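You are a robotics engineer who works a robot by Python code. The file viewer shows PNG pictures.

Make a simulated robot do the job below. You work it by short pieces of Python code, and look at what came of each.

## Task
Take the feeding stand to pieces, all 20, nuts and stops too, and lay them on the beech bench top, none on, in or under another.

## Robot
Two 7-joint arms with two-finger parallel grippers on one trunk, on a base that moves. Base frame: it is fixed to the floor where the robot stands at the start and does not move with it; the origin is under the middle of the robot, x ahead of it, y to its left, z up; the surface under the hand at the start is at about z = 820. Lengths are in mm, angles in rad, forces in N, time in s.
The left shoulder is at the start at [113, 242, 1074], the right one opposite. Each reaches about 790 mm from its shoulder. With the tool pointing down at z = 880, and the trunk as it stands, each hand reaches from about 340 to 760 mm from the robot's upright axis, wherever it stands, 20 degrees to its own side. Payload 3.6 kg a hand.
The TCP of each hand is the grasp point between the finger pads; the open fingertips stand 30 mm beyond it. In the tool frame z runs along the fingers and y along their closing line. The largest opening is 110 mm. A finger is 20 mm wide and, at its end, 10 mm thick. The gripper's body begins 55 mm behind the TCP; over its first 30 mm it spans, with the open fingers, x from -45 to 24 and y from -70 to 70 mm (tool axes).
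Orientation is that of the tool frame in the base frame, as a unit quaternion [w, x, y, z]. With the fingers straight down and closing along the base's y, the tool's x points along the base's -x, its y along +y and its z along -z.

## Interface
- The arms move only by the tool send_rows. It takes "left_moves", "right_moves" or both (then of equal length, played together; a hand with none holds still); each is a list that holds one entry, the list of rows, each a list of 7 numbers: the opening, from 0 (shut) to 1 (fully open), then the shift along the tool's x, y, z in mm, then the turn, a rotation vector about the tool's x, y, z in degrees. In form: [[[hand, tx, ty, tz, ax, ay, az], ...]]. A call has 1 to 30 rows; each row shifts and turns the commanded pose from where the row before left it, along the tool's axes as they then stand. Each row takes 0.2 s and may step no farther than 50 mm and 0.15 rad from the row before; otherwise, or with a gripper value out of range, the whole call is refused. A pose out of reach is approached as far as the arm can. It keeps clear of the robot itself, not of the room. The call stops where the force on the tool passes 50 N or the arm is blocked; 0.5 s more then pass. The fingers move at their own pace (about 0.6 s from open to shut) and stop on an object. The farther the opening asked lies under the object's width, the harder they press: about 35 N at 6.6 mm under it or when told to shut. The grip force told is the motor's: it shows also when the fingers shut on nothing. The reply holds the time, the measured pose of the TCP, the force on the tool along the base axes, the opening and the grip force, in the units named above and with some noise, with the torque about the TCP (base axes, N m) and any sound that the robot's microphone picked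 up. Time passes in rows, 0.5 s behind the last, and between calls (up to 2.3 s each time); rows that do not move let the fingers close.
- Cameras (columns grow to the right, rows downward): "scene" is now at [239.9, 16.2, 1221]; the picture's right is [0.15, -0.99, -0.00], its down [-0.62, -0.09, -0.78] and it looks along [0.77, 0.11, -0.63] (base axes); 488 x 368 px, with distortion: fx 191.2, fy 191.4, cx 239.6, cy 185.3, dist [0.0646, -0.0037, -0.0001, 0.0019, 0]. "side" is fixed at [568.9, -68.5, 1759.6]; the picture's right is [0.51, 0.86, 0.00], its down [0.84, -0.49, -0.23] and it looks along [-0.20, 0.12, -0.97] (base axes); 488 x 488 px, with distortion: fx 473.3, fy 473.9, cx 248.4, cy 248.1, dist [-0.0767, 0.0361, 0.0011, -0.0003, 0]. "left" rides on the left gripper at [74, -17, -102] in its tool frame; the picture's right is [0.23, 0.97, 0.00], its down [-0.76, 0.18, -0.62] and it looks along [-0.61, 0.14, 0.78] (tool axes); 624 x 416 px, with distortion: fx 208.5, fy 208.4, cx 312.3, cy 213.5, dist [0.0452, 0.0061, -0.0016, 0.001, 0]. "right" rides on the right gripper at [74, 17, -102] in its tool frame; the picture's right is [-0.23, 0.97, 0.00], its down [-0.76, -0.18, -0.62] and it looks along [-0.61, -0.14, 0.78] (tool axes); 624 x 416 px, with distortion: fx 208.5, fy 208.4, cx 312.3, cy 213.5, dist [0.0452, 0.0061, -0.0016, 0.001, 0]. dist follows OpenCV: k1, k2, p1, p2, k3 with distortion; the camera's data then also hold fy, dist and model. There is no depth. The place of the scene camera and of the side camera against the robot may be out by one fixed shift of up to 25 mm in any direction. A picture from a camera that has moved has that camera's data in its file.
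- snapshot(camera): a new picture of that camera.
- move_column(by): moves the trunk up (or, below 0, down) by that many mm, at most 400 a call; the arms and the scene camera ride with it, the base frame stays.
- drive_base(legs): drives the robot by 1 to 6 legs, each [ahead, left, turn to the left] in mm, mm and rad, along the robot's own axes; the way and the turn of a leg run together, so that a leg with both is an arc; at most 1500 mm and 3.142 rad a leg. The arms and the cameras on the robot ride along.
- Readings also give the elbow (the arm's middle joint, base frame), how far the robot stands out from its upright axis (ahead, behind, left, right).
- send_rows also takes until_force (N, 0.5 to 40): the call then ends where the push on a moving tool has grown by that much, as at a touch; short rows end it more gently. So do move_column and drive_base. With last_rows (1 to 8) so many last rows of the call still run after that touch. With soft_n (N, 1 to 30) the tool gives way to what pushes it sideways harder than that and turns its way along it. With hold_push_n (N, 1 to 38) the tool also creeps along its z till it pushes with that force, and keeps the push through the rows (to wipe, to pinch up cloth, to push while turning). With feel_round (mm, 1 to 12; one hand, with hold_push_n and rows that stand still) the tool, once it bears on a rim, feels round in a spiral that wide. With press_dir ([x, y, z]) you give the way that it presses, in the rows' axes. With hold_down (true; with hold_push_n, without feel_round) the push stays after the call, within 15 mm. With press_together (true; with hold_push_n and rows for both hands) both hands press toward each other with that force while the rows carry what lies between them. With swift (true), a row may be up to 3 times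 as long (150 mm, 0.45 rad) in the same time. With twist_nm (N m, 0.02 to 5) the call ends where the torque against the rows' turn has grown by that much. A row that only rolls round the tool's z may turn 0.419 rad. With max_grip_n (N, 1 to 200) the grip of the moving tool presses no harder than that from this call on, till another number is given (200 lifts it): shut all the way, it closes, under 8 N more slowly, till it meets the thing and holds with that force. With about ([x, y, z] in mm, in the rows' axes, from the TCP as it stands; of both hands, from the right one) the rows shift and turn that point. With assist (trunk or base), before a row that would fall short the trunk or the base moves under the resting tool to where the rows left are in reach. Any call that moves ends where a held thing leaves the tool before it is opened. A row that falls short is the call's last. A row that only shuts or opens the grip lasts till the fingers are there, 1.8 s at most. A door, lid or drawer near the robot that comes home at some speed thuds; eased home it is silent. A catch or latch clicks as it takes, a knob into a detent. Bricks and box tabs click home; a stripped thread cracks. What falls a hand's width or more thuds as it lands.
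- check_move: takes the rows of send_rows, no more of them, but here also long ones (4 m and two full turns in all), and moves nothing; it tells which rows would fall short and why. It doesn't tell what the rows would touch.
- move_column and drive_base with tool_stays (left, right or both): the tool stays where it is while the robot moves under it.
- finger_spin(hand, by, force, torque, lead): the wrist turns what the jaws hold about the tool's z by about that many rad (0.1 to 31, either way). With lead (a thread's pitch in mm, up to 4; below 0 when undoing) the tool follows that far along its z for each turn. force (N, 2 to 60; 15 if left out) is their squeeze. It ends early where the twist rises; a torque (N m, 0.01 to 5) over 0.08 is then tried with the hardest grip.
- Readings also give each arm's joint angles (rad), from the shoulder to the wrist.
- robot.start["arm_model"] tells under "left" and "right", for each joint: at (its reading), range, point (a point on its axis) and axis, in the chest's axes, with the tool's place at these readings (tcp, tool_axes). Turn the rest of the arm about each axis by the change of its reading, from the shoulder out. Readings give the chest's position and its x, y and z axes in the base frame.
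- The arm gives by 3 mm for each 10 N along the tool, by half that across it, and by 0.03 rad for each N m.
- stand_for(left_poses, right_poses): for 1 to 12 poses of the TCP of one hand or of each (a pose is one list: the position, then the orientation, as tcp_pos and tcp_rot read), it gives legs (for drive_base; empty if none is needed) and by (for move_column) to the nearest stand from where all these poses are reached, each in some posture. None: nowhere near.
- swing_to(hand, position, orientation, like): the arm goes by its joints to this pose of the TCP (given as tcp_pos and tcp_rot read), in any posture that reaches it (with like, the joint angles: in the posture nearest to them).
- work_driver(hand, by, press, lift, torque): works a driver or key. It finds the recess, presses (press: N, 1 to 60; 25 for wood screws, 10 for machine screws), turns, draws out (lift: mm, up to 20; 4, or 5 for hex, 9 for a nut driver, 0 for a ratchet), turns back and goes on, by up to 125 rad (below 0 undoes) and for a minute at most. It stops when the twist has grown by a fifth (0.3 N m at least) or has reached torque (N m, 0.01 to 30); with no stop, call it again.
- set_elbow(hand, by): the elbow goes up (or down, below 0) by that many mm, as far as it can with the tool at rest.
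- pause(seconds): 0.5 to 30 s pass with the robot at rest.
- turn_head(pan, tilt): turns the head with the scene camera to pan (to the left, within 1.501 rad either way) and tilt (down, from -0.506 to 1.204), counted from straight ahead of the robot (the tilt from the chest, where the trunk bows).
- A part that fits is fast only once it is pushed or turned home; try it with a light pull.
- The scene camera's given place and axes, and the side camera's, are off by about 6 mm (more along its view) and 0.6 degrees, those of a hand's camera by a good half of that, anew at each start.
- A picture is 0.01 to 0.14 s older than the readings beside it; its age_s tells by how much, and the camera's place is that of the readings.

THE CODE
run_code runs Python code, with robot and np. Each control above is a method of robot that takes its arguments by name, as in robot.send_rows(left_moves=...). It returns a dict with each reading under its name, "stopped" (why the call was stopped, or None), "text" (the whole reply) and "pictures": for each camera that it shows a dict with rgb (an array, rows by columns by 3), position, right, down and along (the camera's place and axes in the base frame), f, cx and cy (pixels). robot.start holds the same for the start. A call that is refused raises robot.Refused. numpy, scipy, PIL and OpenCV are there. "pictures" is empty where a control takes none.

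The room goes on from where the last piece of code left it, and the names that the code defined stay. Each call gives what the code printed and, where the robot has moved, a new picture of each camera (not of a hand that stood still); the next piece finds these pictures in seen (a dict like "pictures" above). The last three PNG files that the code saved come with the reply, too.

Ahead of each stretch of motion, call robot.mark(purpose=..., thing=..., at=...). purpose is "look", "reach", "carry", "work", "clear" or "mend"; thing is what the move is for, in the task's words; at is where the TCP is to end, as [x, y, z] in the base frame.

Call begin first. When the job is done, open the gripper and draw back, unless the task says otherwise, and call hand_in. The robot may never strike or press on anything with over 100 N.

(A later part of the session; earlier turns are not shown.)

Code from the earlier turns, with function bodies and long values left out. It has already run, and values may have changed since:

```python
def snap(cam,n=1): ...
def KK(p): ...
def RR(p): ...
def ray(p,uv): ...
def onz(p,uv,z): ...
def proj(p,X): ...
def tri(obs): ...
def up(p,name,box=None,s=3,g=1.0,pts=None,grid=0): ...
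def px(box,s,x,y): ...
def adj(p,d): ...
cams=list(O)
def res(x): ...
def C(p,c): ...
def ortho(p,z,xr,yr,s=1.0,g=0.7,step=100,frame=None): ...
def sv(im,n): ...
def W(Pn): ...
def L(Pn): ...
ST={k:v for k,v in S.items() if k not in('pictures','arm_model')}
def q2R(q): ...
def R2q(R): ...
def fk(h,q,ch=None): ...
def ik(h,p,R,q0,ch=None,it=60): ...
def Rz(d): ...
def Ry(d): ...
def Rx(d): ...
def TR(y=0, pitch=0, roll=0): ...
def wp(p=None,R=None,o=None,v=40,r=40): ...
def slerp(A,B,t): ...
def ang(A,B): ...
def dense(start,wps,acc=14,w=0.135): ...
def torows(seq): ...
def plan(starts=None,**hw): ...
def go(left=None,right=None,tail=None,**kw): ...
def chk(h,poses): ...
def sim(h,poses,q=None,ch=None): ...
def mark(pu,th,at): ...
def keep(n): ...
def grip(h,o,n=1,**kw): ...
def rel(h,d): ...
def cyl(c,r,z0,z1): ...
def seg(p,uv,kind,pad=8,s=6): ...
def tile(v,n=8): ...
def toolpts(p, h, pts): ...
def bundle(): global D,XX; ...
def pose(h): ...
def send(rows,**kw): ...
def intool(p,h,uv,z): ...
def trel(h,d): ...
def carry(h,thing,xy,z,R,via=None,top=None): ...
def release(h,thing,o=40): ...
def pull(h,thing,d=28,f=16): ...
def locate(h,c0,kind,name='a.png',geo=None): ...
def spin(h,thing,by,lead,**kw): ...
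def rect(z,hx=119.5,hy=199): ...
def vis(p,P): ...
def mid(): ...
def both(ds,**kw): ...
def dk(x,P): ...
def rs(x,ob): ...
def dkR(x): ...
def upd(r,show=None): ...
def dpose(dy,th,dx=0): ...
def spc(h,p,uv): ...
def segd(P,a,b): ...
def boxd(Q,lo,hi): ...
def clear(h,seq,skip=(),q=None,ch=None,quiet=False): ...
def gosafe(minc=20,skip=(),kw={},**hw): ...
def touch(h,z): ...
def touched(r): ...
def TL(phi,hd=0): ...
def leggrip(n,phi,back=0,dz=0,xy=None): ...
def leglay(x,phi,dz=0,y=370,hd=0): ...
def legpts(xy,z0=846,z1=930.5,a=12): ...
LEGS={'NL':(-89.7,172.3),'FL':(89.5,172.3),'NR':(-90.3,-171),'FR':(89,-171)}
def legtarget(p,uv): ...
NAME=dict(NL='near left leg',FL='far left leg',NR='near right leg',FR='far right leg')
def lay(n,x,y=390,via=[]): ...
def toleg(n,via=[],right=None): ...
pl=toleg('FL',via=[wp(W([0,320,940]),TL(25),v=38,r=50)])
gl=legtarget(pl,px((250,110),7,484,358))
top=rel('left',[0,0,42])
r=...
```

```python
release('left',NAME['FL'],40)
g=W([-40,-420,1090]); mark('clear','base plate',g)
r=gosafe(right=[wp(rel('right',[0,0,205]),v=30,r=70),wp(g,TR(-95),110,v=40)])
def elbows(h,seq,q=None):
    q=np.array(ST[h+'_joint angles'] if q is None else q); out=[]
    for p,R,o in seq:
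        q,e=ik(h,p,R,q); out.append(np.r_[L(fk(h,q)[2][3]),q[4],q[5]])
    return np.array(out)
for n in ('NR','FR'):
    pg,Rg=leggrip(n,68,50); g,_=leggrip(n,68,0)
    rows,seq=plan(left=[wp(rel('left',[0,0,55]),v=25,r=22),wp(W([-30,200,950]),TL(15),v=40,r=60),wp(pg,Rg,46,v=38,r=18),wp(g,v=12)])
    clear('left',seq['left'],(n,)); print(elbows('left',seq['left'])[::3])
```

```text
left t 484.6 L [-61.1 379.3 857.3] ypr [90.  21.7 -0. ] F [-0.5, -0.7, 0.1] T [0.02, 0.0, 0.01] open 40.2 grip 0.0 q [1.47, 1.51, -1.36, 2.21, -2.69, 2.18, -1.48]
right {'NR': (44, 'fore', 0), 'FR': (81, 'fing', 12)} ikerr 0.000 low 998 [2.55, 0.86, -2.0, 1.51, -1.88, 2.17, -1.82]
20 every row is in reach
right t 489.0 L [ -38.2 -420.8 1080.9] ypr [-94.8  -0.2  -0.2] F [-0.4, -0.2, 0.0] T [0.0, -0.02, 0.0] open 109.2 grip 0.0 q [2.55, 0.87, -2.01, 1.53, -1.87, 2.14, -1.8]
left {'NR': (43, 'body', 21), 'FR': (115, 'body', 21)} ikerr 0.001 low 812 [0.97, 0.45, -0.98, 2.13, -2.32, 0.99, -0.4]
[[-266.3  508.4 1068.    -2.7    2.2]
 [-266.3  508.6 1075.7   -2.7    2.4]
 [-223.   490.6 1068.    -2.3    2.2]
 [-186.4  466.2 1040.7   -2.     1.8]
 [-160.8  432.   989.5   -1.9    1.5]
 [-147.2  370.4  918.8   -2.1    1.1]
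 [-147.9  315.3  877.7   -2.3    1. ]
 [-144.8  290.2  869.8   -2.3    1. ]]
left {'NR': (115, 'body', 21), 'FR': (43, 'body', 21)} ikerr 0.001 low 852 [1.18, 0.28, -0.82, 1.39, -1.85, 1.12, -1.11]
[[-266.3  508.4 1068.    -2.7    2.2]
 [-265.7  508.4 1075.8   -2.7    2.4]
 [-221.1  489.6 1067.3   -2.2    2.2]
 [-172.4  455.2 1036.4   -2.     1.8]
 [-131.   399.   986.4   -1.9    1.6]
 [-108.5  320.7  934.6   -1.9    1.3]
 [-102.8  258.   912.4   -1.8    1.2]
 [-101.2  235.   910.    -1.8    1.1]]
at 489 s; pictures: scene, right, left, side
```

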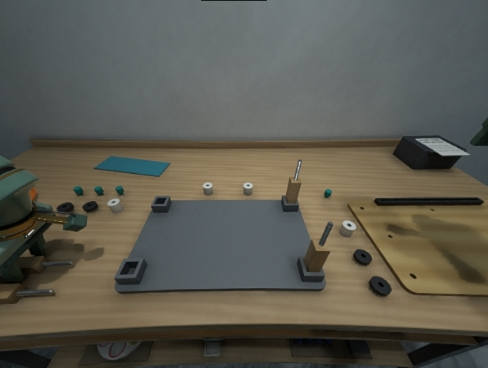

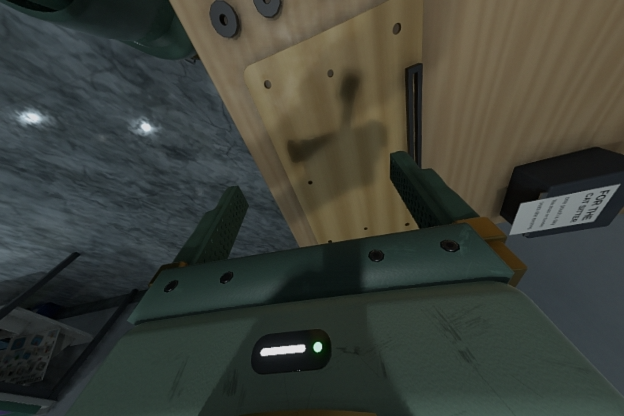

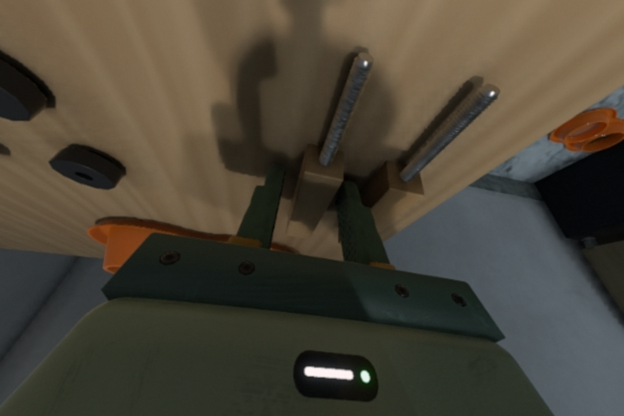

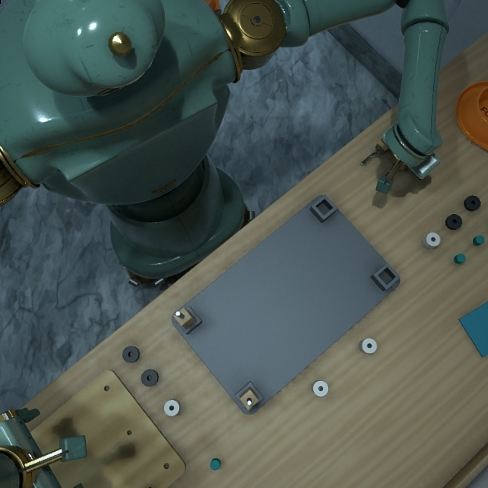

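```python
def raise_elbow(h,q,dz):
    q=np.array(q,float); p0,R0,pts,_=fk(h,q); z0=pts[3][2]
    for i in range(200):
        pp,Rr,pts,axs=fk(h,q)
        if pts[3][2]>z0+dz: break
        J=np.vstack([np.cross(axs,pp-pts).T/200,axs.T]); nvec=np.linalg.svd(J)[2][-1]
        if fk(h,q+.01*nvec)[2][3][2]<pts[3][2]: nvec=-nvec
        q,_=ik(h,p0,R0,q+.03*nvec)
    return q
mid_=(W([-40,170,950]),TL(20))
rows,seq=plan(left=[wp(rel('left',[0,0,55]),v=25,r=22),wp(*mid_,v=40)])
qm=clear('left',seq['left'])[1]
for dz in (90,130):
  for phi in (60,68):
    q=raise_elbow('left',qm,dz); print('dz',dz,'phi',phi,np.round(q,2).tolist(),L(fk('left',q)[2][3]))
    st=(*mid_,46)
    for n,x in(('NR',-9),('FR',43)):
        pg,Rg=leggrip(n,phi,50); g,_=leggrip(n,phi,0); gl_,Rl=leglay(x,phi,0,390)
        rows,seq=plan(starts={'left':st},left=[wp(pg,Rg,46,v=38,r=18),wp(g,v=12)]); c,q2,e=clear('left',seq['left'],(n,),q=q); print('   elbow',L(fk('left',q2)[2][3]))
        rows,seq=plan(starts={'left':(g,Rg,0)},left=[wp(g+[0,0,55],v=20,r=10),wp(W([-20,200,975]),TL(20)),wp(gl_+[0,0,75],Rl),wp(gl_)]); c,q,e=clear('left',seq['left'],(n,),q=q2)
        st=(gl_+[0,0,70],Rl,46)
```

```text
left {'NR': (280, 'cam', 10), 'FR': (291, 'cam', 10)} ikerr 0.001 low 978 [1.46, 1.21, -0.96, 2.19, -1.97, 1.87, -1.04]
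dz 90 phi 60 [2.41, 1.23, -2.06, 2.19, -1.62, 1.44, -0.95] [-203.7  473.7 1138.4]
left {'NR': (36, 'body', 14), 'FR': (112, 'body', 14)} ikerr 0.001 low 952 [1.77, 0.54, -1.76, 2.12, -2.29, 0.47, 0.39]
   elbow [ -63.7  298.9 1058.4]
left {'NR': (36, 'body', 0), 'FR': (112, 'body', 0)} ikerr 0.000 low 952 [2.44, 1.19, -2.52, 2.03, -2.46, 1.91, -1.22]
left {'NR': (112, 'body', 19), 'FR': (36, 'body', 19)} ikerr 0.001 low 952 [1.62, 0.42, -1.48, 1.39, -1.29, 0.75, -0.98]
   elbow [ -60.2  263.  1021. ]
left {'NR': (112, 'body', 0), 'FR': (36, 'body', 0)} ikerr 0.000 low 952 [2.19, 1.12, -2.24, 1.81, -2.49, 1.94, -1.35]
dz 90 phi 68 [2.41, 1.23, -2.06, 2.19, -1.62, 1.44, -0.95] [-203.7  473.7 1138.4]
left {'NR': (43, 'body', 14), 'FR': (115, 'body', 14)} ikerr 0.001 low 925 [1.59, 0.59, -1.66, 2.13, -2.38, 0.39, 0.36]
   elbow [ -76.1  315.7 1012.2]
left {'NR': (43, 'body', 0), 'FR': (115, 'body', 1)} ikerr 0.001 low 925 [2.51, 1.28, -2.52, 2.01, -2.37, 1.83, -1.29]
left {'NR': (115, 'body', 19), 'FR': (43, 'body', 19)} ikerr 0.001 low 926 [1.58, 0.45, -1.51, 1.39, -1.01, 0.63, -1.2]
   elbow [ -64.3  272.2 1010.1]
left {'NR': (115, 'body', 1), 'FR': (43, 'body', 0)} ikerr 0.000 low 926 [2.35, 1.15, -2.39, 1.79, -2.27, 1.75, -1.34]
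dz 130 phi 60 [2.71, 1.14, -2.43, 2.19, -1.46, 1.26, -0.96] [-209.2  464.5 1179.5]
left {'NR': (36, 'body', 14), 'FR': (112, 'body', 14)} ikerr 0.001 low 952 [1.87, 0.52, -1.87, 2.12, -2.36, 0.38, 0.56]
   elbow [ -61.3  293.3 1082.4]
left {'NR': (36, 'body', 0), 'FR': (112, 'body', 0)} ikerr 0.001 low 952 [2.44, 1.19, -2.52, 2.03, -2.46, 1.91, -1.22]
left {'NR': (112, 'body', 19), 'FR': (36, 'body', 19)} ikerr 0.001 low 952 [1.62, 0.42, -1.48, 1.39, -1.29, 0.75, -0.98]
   elbow [ -60.2  263.  1021. ]
left {'NR': (112, 'body', 0), 'FR': (36, 'body', 0)} ikerr 0.000 low 952 [2.19, 1.12, -2.24, 1.81, -2.49, 1.94, -1.35]
dz 130 phi 68 [2.71, 1.14, -2.43, 2.19, -1.46, 1.26, -0.96] [-209.2  464.5 1179.5]
left {'NR': (43, 'body', 14), 'FR': (115, 'body', 14)} ikerr 0.001 low 925 [2.26, 0.28, -2.41, 2.13, -0.87, -0.53, -0.26]
   elbow [ -69.7  230.8 1186.2]
left {'NR': (43, 'body', 0), 'FR': (115, 'body', 1)} ikerr 0.001 low 925 [2.51, 1.28, -2.53, 2.01, -2.36, 1.82, -1.29]
left {'NR': (115, 'body', 19), 'FR': (43, 'body', 19)} ikerr 0.001 low 926 [1.58, 0.45, -1.51, 1.39, -1.01, 0.63, -1.2]
   elbow [ -64.3  272.2 1010.1]
left {'NR': (115, 'body', 1), 'FR': (43, 'body', 0)} ikerr 0.000 low 926 [2.35, 1.15, -2.39, 1.79, -2.27, 1.75, -1.34]
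at 489 s; pictures: none, as the robot has not moved
```

```python
PHI=60
pg,Rg=leggrip('NR',PHI,50); g,_=leggrip('NR',PHI,4); mark('reach',NAME['NR'],g)
r=gosafe(left=[wp(rel('left',[0,0,55]),v=25,r=22),wp(*mid_,46,v=40)])
if not r['stopped']:
    print(L(ST['left_elbow'])); r=upd(robot.set_elbow(hand='left',by=float(1135-ST['left_elbow'][2])),['left']); print(L(ST['left_elbow']))
    ws=[wp(pg,Rg,46,v=38,r=18),wp(g,v=12)]
    el=elbows('left',plan(left=ws)[1]['left']); print(el[:,2].min())
    if el[:,2].min()>1000:
        r=gosafe(skip=('NR',),left=ws); print(L(ST['left_elbow']))
        if not r['stopped']:
            pl=snap('left',4); up(pl,'b.png',(250,110,390,250),7,0.6,pts=vis(C(pl,'left'),legpts(LEGS['NR'],858,927.5,11.5)))
```

```text
left {'NR': (280, 'cam', 10), 'FR': (291, 'cam', 10)} ikerr 0.001 low 978 [1.46, 1.21, -0.96, 2.19, -1.97, 1.87, -1.04]
10 every row is in reach
left t 492.0 L [-39.9 170.5 949.7] ypr [ 90.  -19.6   0.2] F [-0.6, 0.5, 0.2] T [-0.01, 0.0, 0.0] open 46.4 grip 0.1 q [1.42, 1.2, -0.92, 2.19, -1.99, 1.9, -1.04]
[-192.7  467.7 1044. ]
left t 494.0 L [-39.8 170.7 949.5] ypr [ 90.  -19.8   0.2] F [0.5, 0.6, -0.3] T [-0.01, -0.03, 0.02] open 46.4 grip 0.0 q [2.19, 1.26, -1.8, 2.19, -1.7, 1.55, -0.96]
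[-198.6  476.9 1115.8]
1030.6258360427034
left {'NR': (39, 'body', 13), 'FR': (113, 'body', 13)} ikerr 0.001 low 954 [1.66, 0.57, -1.63, 2.13, -2.24, 0.58, 0.22]
13 every row is in reach
left t 497.1 L [ -91.5 -145.7  915.7] ypr [ 90.1 -60.    0.4] F [0.0, 0.4, -0.1] T [0.01, -0.02, 0.03] open 46.4 grip 0.1 q [1.64, 0.57, -1.61, 2.14, -2.23, 0.6, 0.2]
[ -68.8  307.9 1027. ]
at 497 s; pictures: scene, left, side, b.png
```

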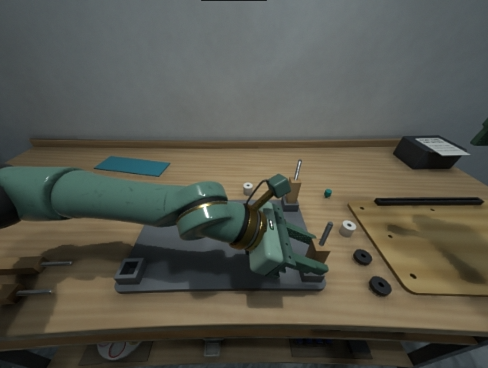

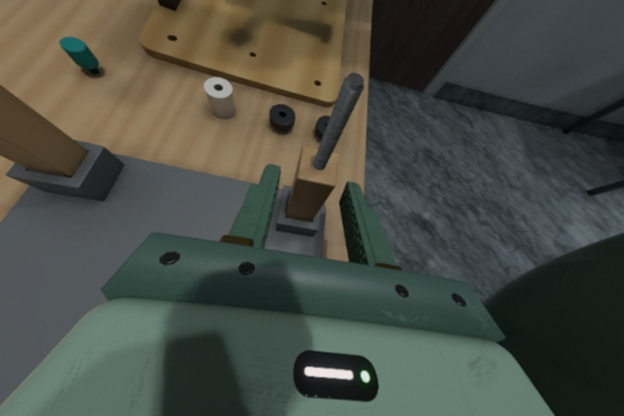

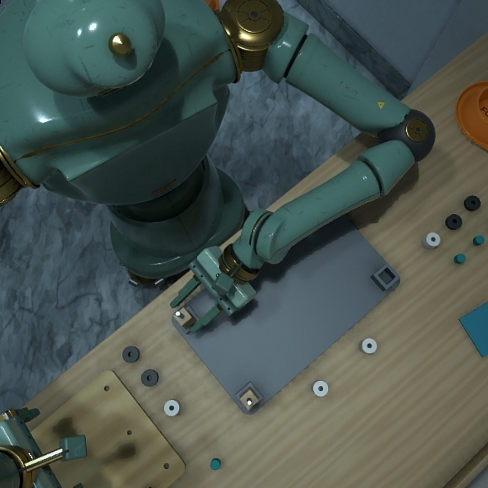

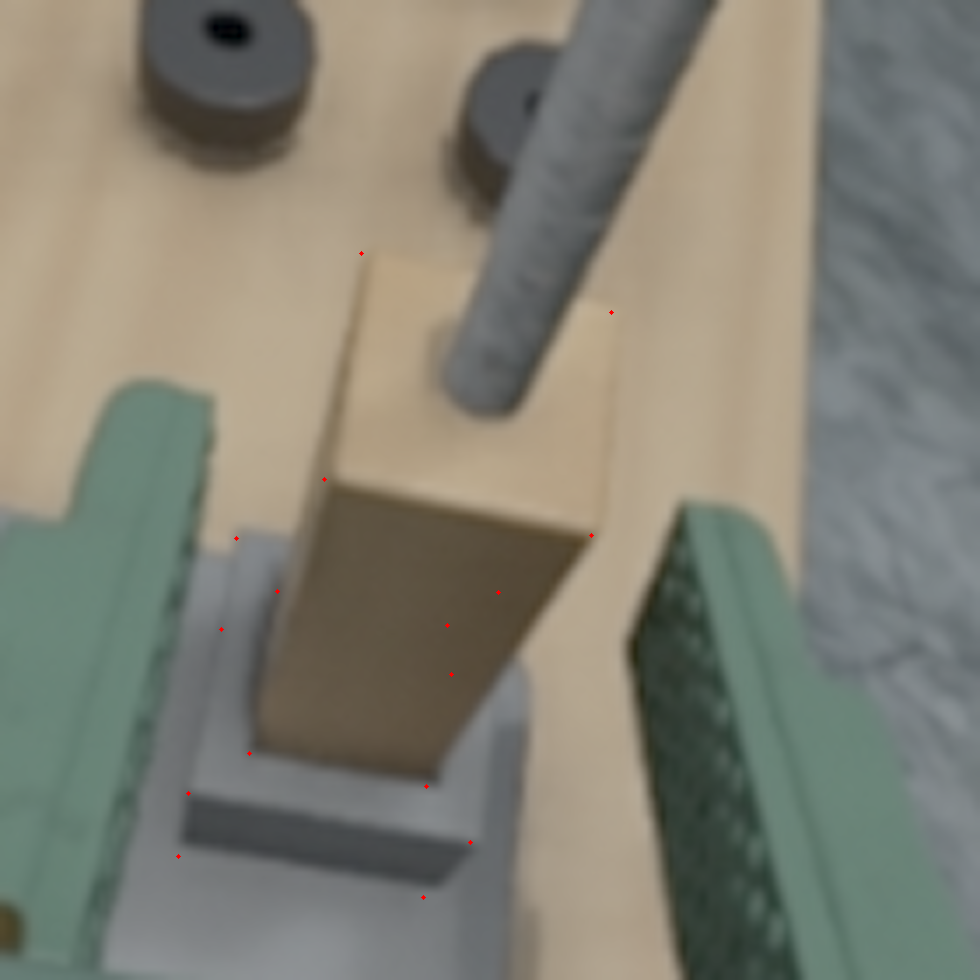

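```python
def lay(n,x,y=390,via=[]):
    LEGS.pop(n,None)
    g,R=leglay(x,PHI,0,y); mark('carry',NAME[n],g)
    ws=via+[wp(g+[0,0,80],R,v=38,r=35),wp(g+[0,0,10],v=22)]
    el=elbows('left',plan(left=ws)[1]['left']); print('elbow min',el[:,2].min())
    if el[:,2].min()<965: return {'stopped':'elbow'}
    r=gosafe(left=ws)
    if r['stopped']: return r
    return touch('left',g[2])
gl=legtarget(pl,px((250,110),7,478,395))
r=go(left=[wp(gl,o=34,v=6)],tail={'left':0})
top=rel('left',[0,0,42]); mark('work',NAME['NR'],top)
r=go(left=[wp(top,v=5)],until_force=6)
if not r['stopped']: r=lay('NR',-9,via=[wp(rel('left',[5,50,16]),v=25,r=20),wp(W([-20,200,975]),TL(15),v=40,r=60)])
```

```text
leg [ -90.7 -170.8  927.5] shift [ 2.1 -2.  -2.8]
left t 498.1 L [ -89.6 -148.7  912.9] ypr [ 89.5 -60.1  -0.5] F [-1.3, 0.2, 3.2] T [-0.06, 0.03, -0.04] open 22.6 grip 35.2 q [1.64, 0.56, -1.61, 2.13, -2.24, 0.59, 0.19]
left t 500.4 L [ -89.9 -147.5  955.1] ypr [ 89.4 -60.   -0.4] F [0.9, 0.0, -1.2] T [0.02, -0.01, -0.03] open 22.6 grip 35.5 q [1.74, 0.56, -1.58, 2.15, -2.13, 0.64, 0.19]
elbow min 1053.8257715612817
left {'FR': (120, 'body', 0)} ikerr 0.001 low 973 [2.32, 1.25, -2.31, 2.04, -2.58, 2.06, -1.34]
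20 every row is in reach
left t 504.9 L [-10.6 377.1 861.3] ypr [90.  30.1  0.1] F [0.4, -0.2, -0.1] T [0.02, -0.02, 0.03] open 23.0 grip 34.6 q [2.26, 1.26, -2.26, 2.04, -2.61, 2.1, -1.36]
left t 506.4 L [-10.  377.1 854.9] ypr [90.  30.2  0.2] F [0.9, -0.3, 0.0] T [-0.04, 0.0, -0.01] open 23.0 grip 35.1 q [2.24, 1.26, -2.25, 2.04, -2.61, 2.08, -1.34]
  stopped: stopped in row 5 (left hand): the force on the tool changed by as much as was asked; the commanded pose now lies on the row's line, as far along as the tool got []
at 506 s; pictures: scene, left, side
```

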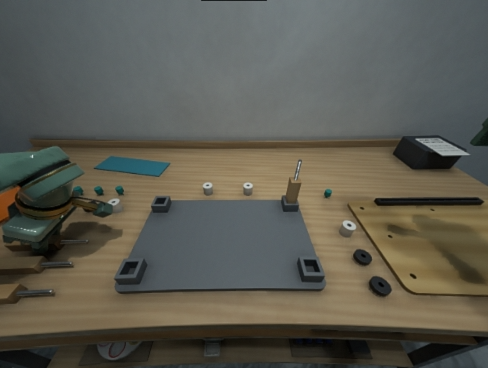

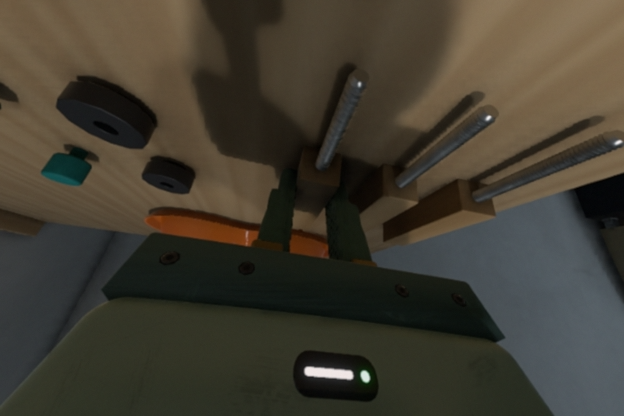

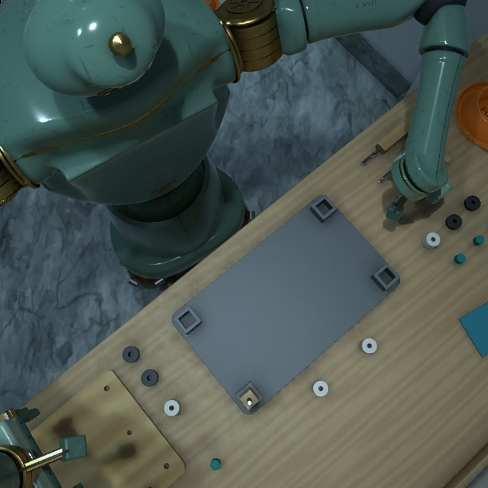

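```python
release('left',NAME['NR'],40)
pg,Rg=leggrip('FR',PHI,50); g,_=leggrip('FR',PHI,4); mark('reach',NAME['FR'],g)
ws=[wp(rel('left',[0,0,60]),v=25,r=22),wp(W([30,170,960]),TL(15),v=40,r=60),wp(pg,Rg,46,v=38,r=18),wp(g,v=12)]
el=elbows('left',plan(left=ws)[1]['left']); print(el[:,2].min())
if el[:,2].min()>975:
    r=gosafe(skip=('FR',),left=ws); print(L(ST['left_elbow']))
    if not r['stopped']:
        pl=snap('left',4); up(pl,'b.png',(250,110,390,250),7,0.6,pts=vis(C(pl,'left'),legpts(LEGS['FR'],858,927.5,11.5)))
```

```text
left t 507.6 L [ -9.9 377.  854.8] ypr [90.  30.1  0.3] F [-1.1, -0.3, -0.3] T [0.03, 0.02, 0.01] open 39.7 grip 0.1 q [2.24, 1.26, -2.25, 2.04, -2.61, 2.08, -1.34]
1003.1238291005635
left {'FR': (39, 'body', 21)} ikerr 0.001 low 945 [1.55, 0.42, -1.36, 1.4, -1.44, 0.84, -0.95]
21 every row is in reach
left t 512.1 L [  88.6 -145.   914.1] ypr [ 90.5 -60.1   0.3] F [0.3, -0.1, 0.0] T [-0.01, -0.06, 0.01] open 45.6 grip 0.0 q [1.55, 0.42, -1.35, 1.4, -1.44, 0.84, -0.95]
[ -65.9  266.6 1002.2]
at 512 s; pictures: scene, left, side, b.png
```

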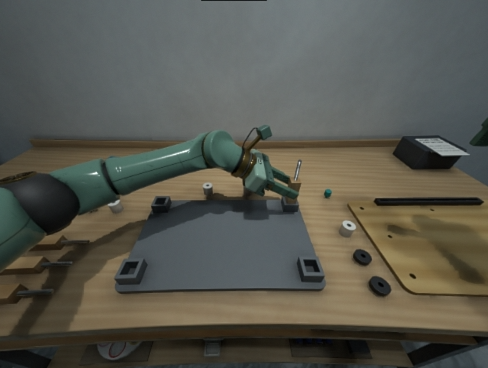

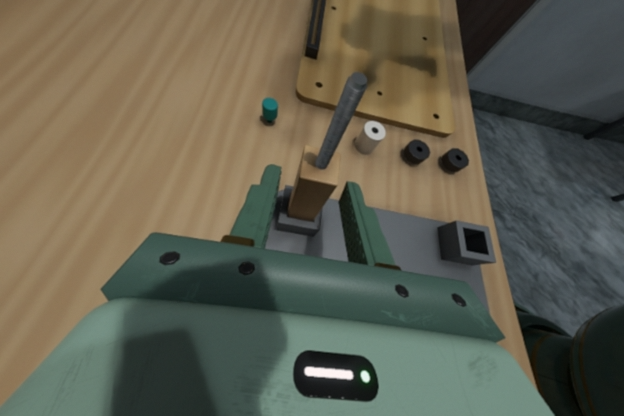

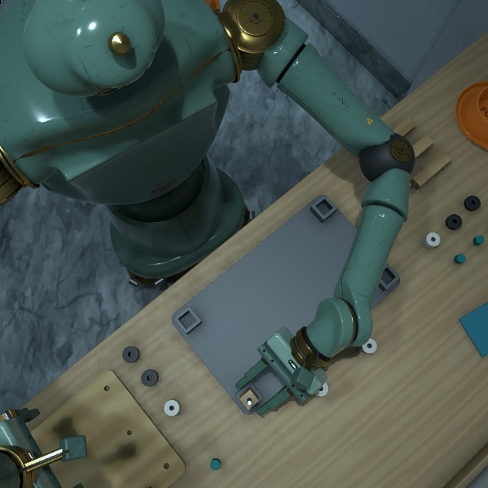

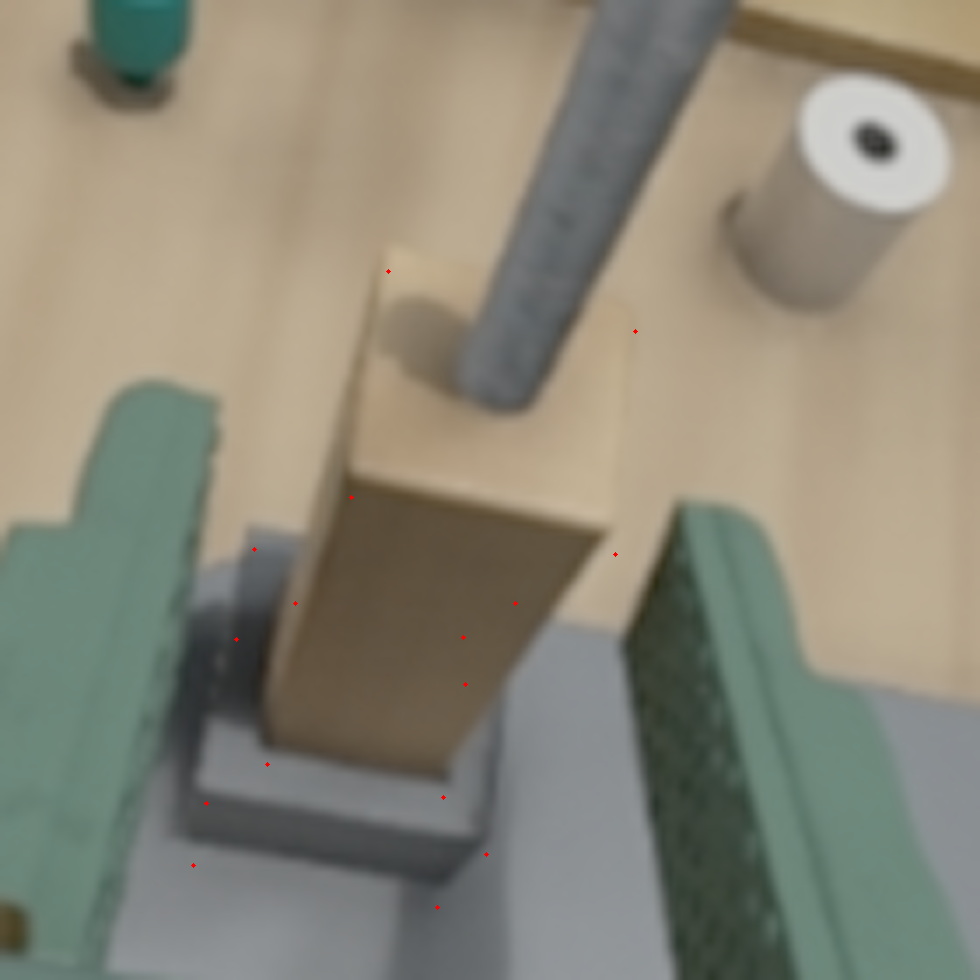

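```python
gl=legtarget(pl,px((250,110),7,495,388))
r=go(left=[wp(gl,o=34,v=6)],tail={'left':0})
top=rel('left',[0,0,42]); mark('work',NAME['FR'],top)
r=go(left=[wp(top,v=5)],until_force=6)
if not r['stopped']: r=lay('FR',42,via=[wp(rel('left',[-5,50,16]),v=25,r=20),wp(W([42,200,975]),TL(15),v=40,r=60)])
```

```text
leg [  89.6 -173.1  927.5] shift [ 0.6 -3.6 -3.6]
left t 513.1 L [  89.8 -148.3  911.6] ypr [ 89.9 -59.9  -0.1] F [-2.5, 0.7, 1.0] T [0.08, 0.11, -0.07] open 22.9 grip 35.2 q [1.54, 0.41, -1.36, 1.39, -1.44, 0.84, -0.96]
left t 515.6 L [  90.  -149.3  953.2] ypr [ 89.9 -60.   -0.4] F [0.5, 0.0, -0.3] T [0.02, 0.01, 0.0] open 22.9 grip 34.8 q [1.62, 0.42, -1.35, 1.42, -1.45, 0.88, -0.89]
elbow min 1024.187099674441
left {} ikerr 0.000 low 966 [2.17, 1.14, -2.17, 1.82, -2.53, 2.02, -1.41]
20 every row is in reach
left t 519.9 L [ 41.8 377.5 863.6] ypr [89.9 30.2 -0.1] F [-0.1, -0.6, -0.8] T [0.0, -0.03, 0.02] open 22.9 grip 34.8 q [2.18, 1.15, -2.18, 1.83, -2.53, 2.02, -1.41]
left t 521.5 L [ 42.4 377.7 856. ] ypr [89.9 30.2 -0.1] F [0.1, -0.1, -0.6] T [-0.04, -0.02, -0.04] open 22.9 grip 35.1 q [2.15, 1.14, -2.17, 1.82, -2.53, 1.99, -1.39]
  stopped: stopped in row 6 (left hand): the force on the tool changed by as much as was asked; the commanded pose now lies on the row's line, as far along as the tool got []
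at 522 s; pictures: scene, left, side
```

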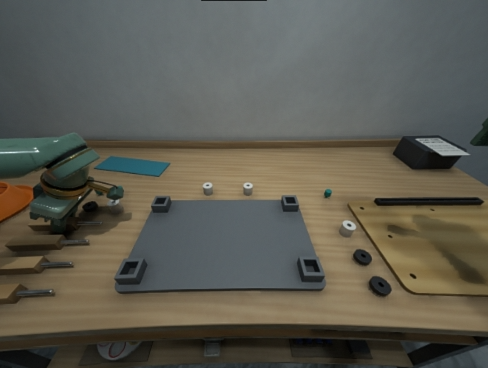

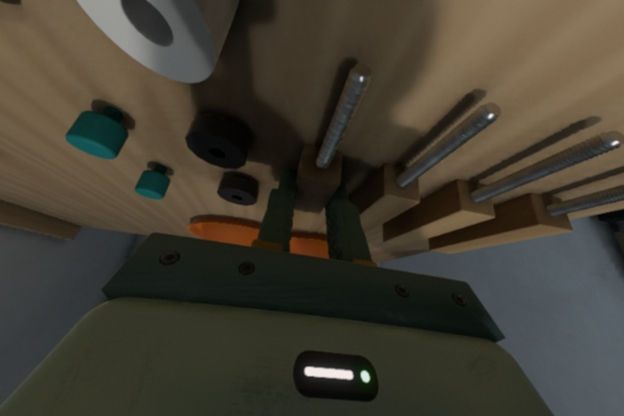

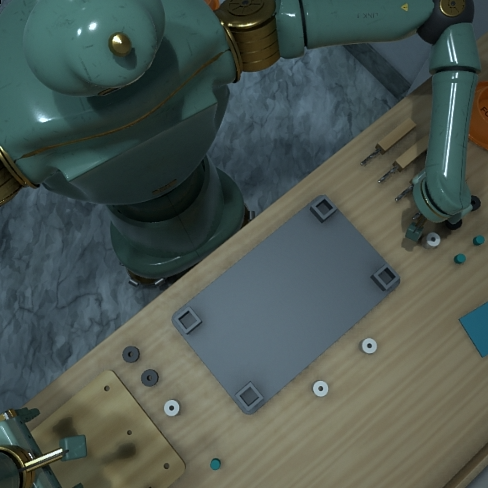

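```python
release('left',NAME['FR'],40)
g=W([0,330,1080]); mark('clear',NAME['FR'],g)
r=gosafe(left=[wp(rel('left',[0,0,70]),v=25,r=25),wp(g,TR(80),110,v=38)])
F={c:snap(c,5) for c in cams}
sv(np.vstack([ortho(C(F[c],c),826,(-220,480),(-820,820),1.0,frame=W) for c in ['scene','side']]),'a.png')
up(F['left'],'b.png',(0,0,624,300),3,0.6); up(F['right'],'c.png',(100,0,624,300),3,0.6)
```

```text
left t 522.9 L [ 42.9 377.8 854.3] ypr [89.9 29.9  0.2] F [0.6, -0.4, 0.7] T [-0.01, -0.02, 0.05] open 40.6 grip 0.1 q [2.15, 1.14, -2.17, 1.81, -2.53, 1.99, -1.4]
left {} ikerr 0.000 low 964 [2.72, 1.24, -2.03, 1.76, -2.16, 2.43, -2.0]
10 every row is in reach
left t 525.4 L [   0.2  329.9 1080.7] ypr [80.2 -0.1 -0.1] F [0.1, 0.2, 0.2] T [-0.03, 0.01, 0.0] open 109.9 grip 0.0 q [2.71, 1.24, -2.02, 1.76, -2.17, 2.44, -2.0]
at 525 s; pictures: scene, left, side, a.png, b.png, c.png
```

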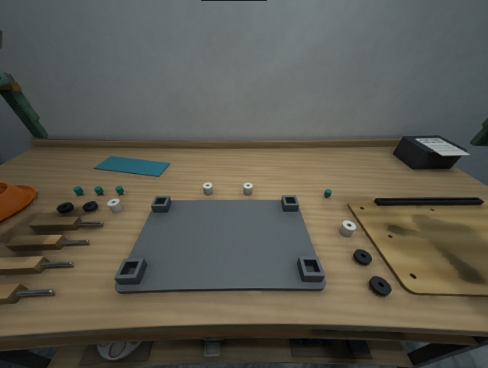

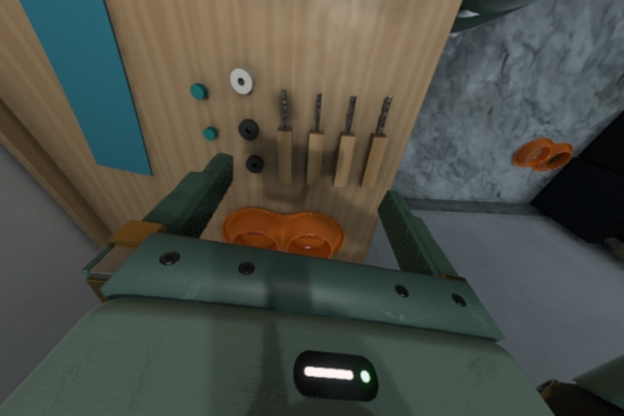

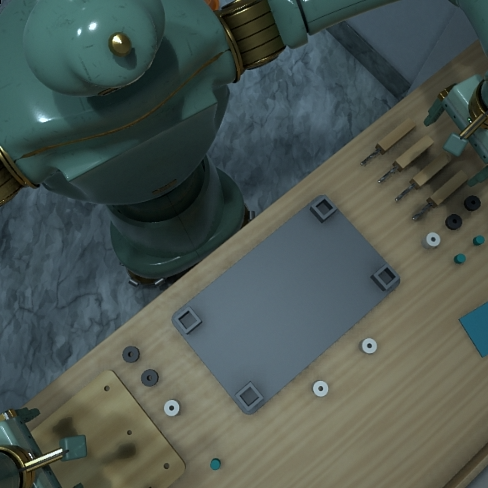

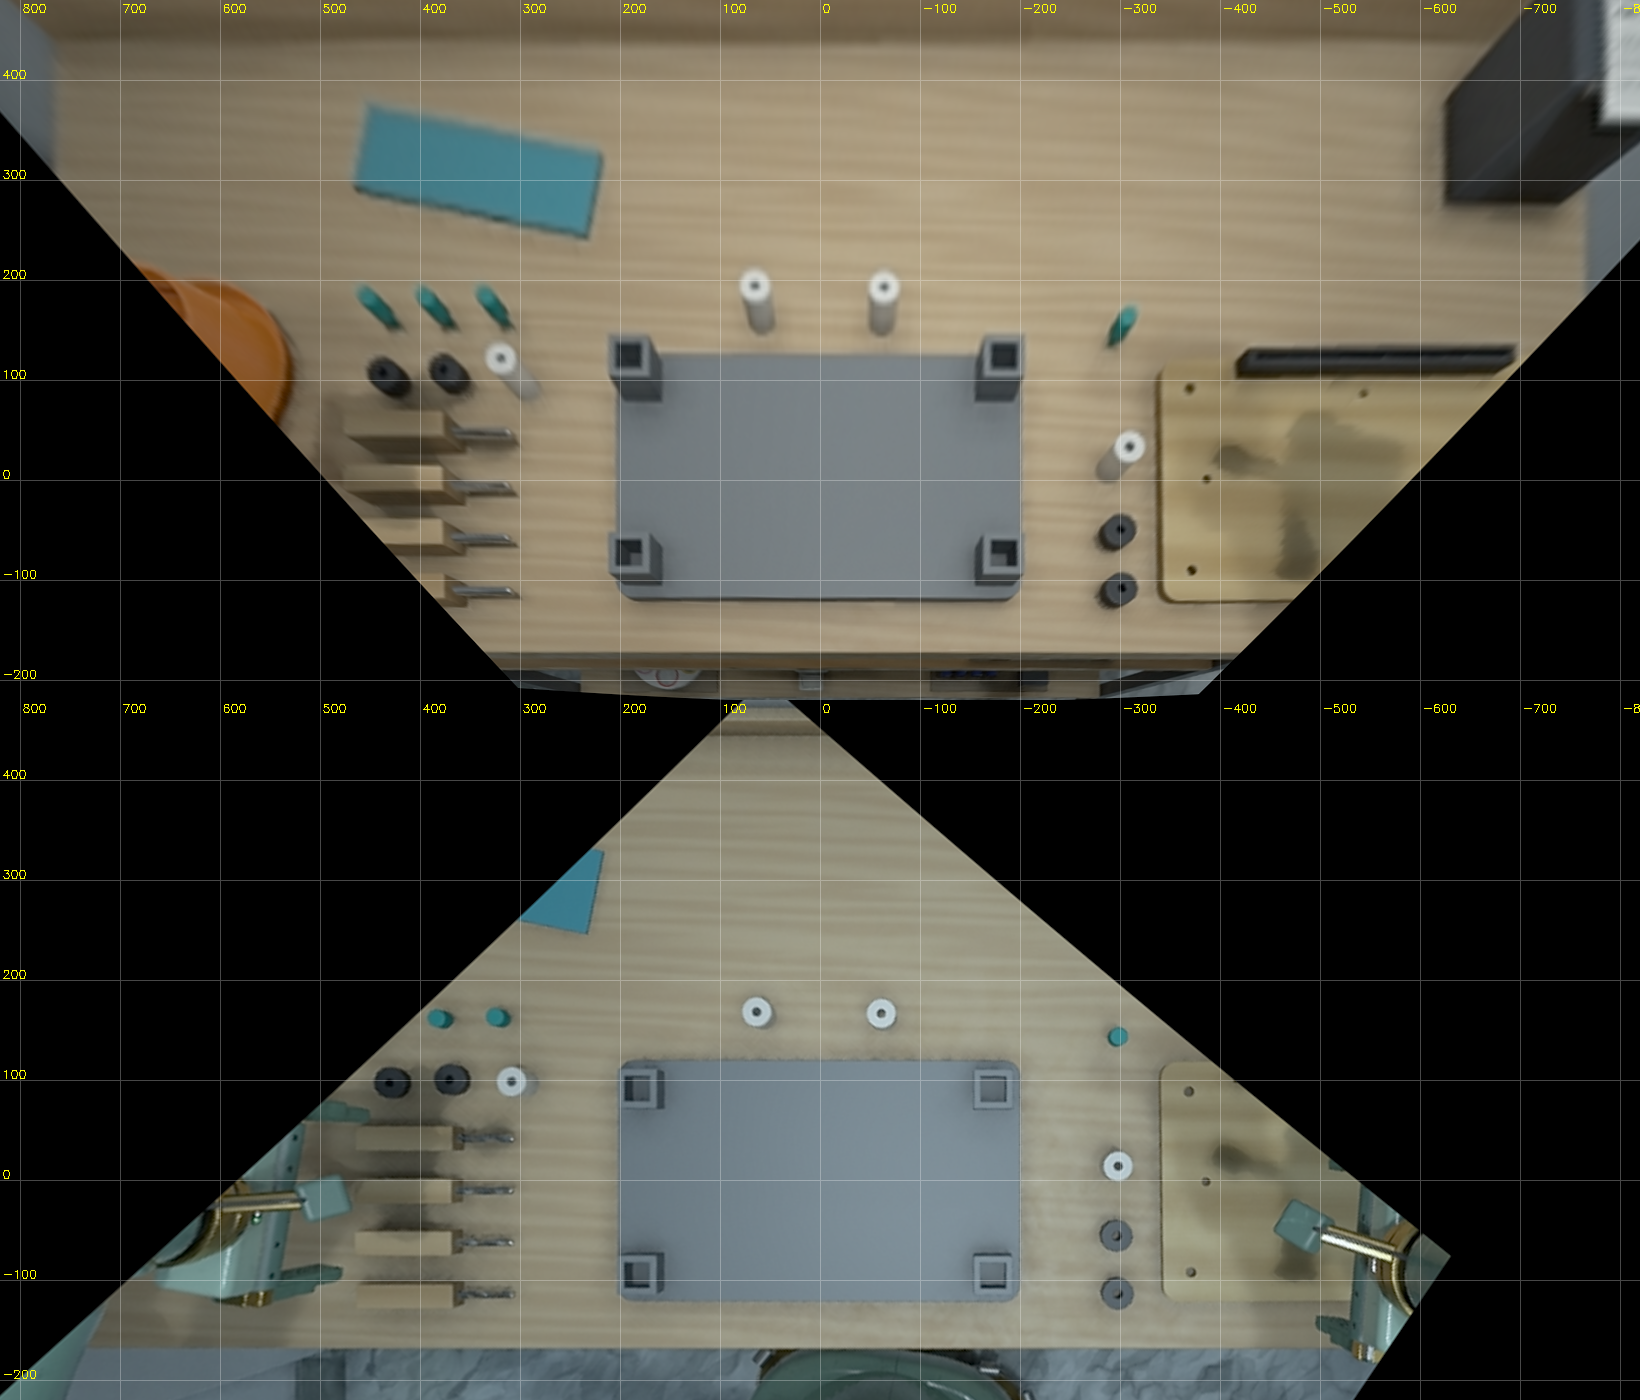

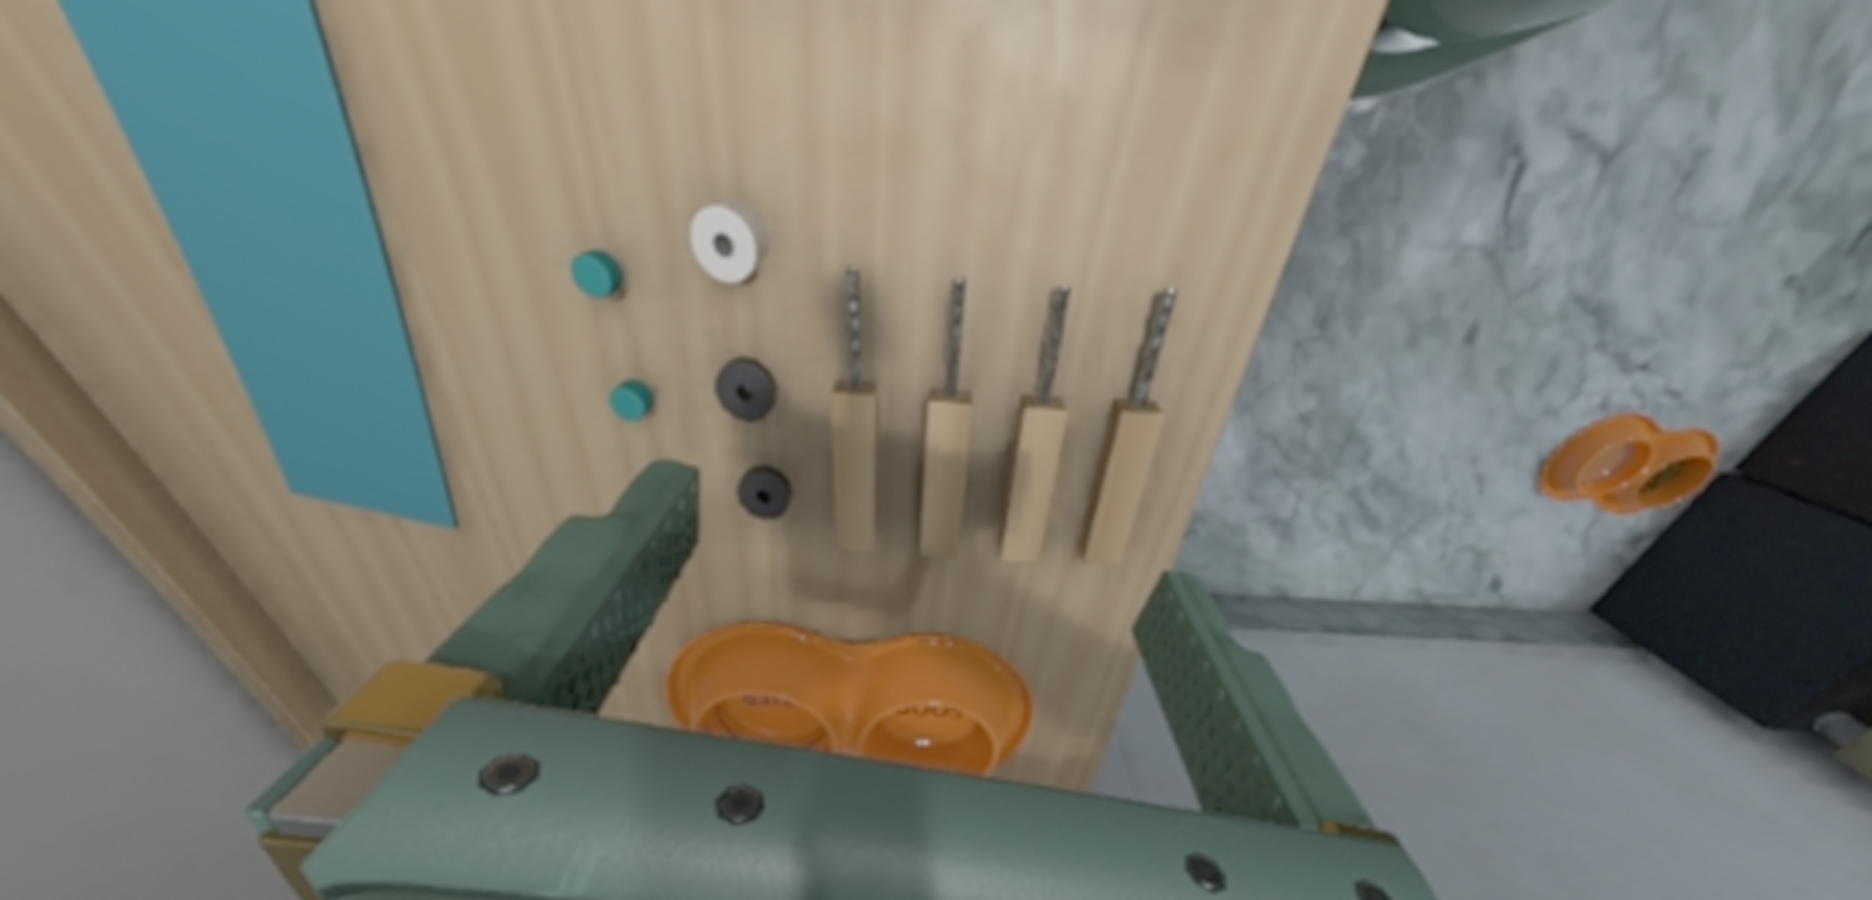

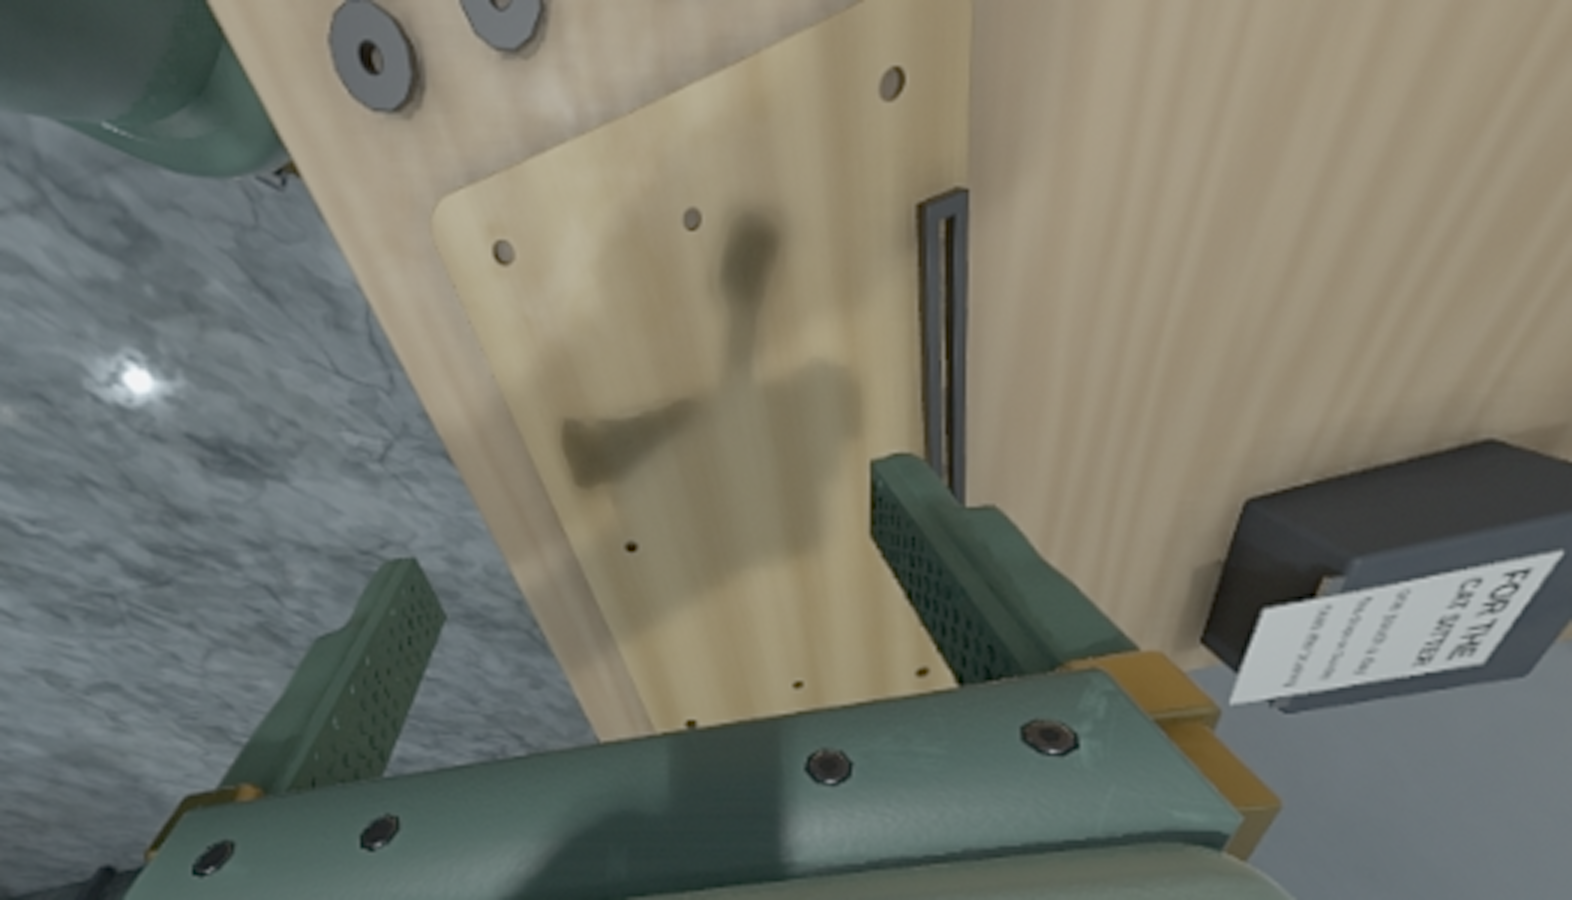

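Request:
hand_in()

```text
Handed in.
```

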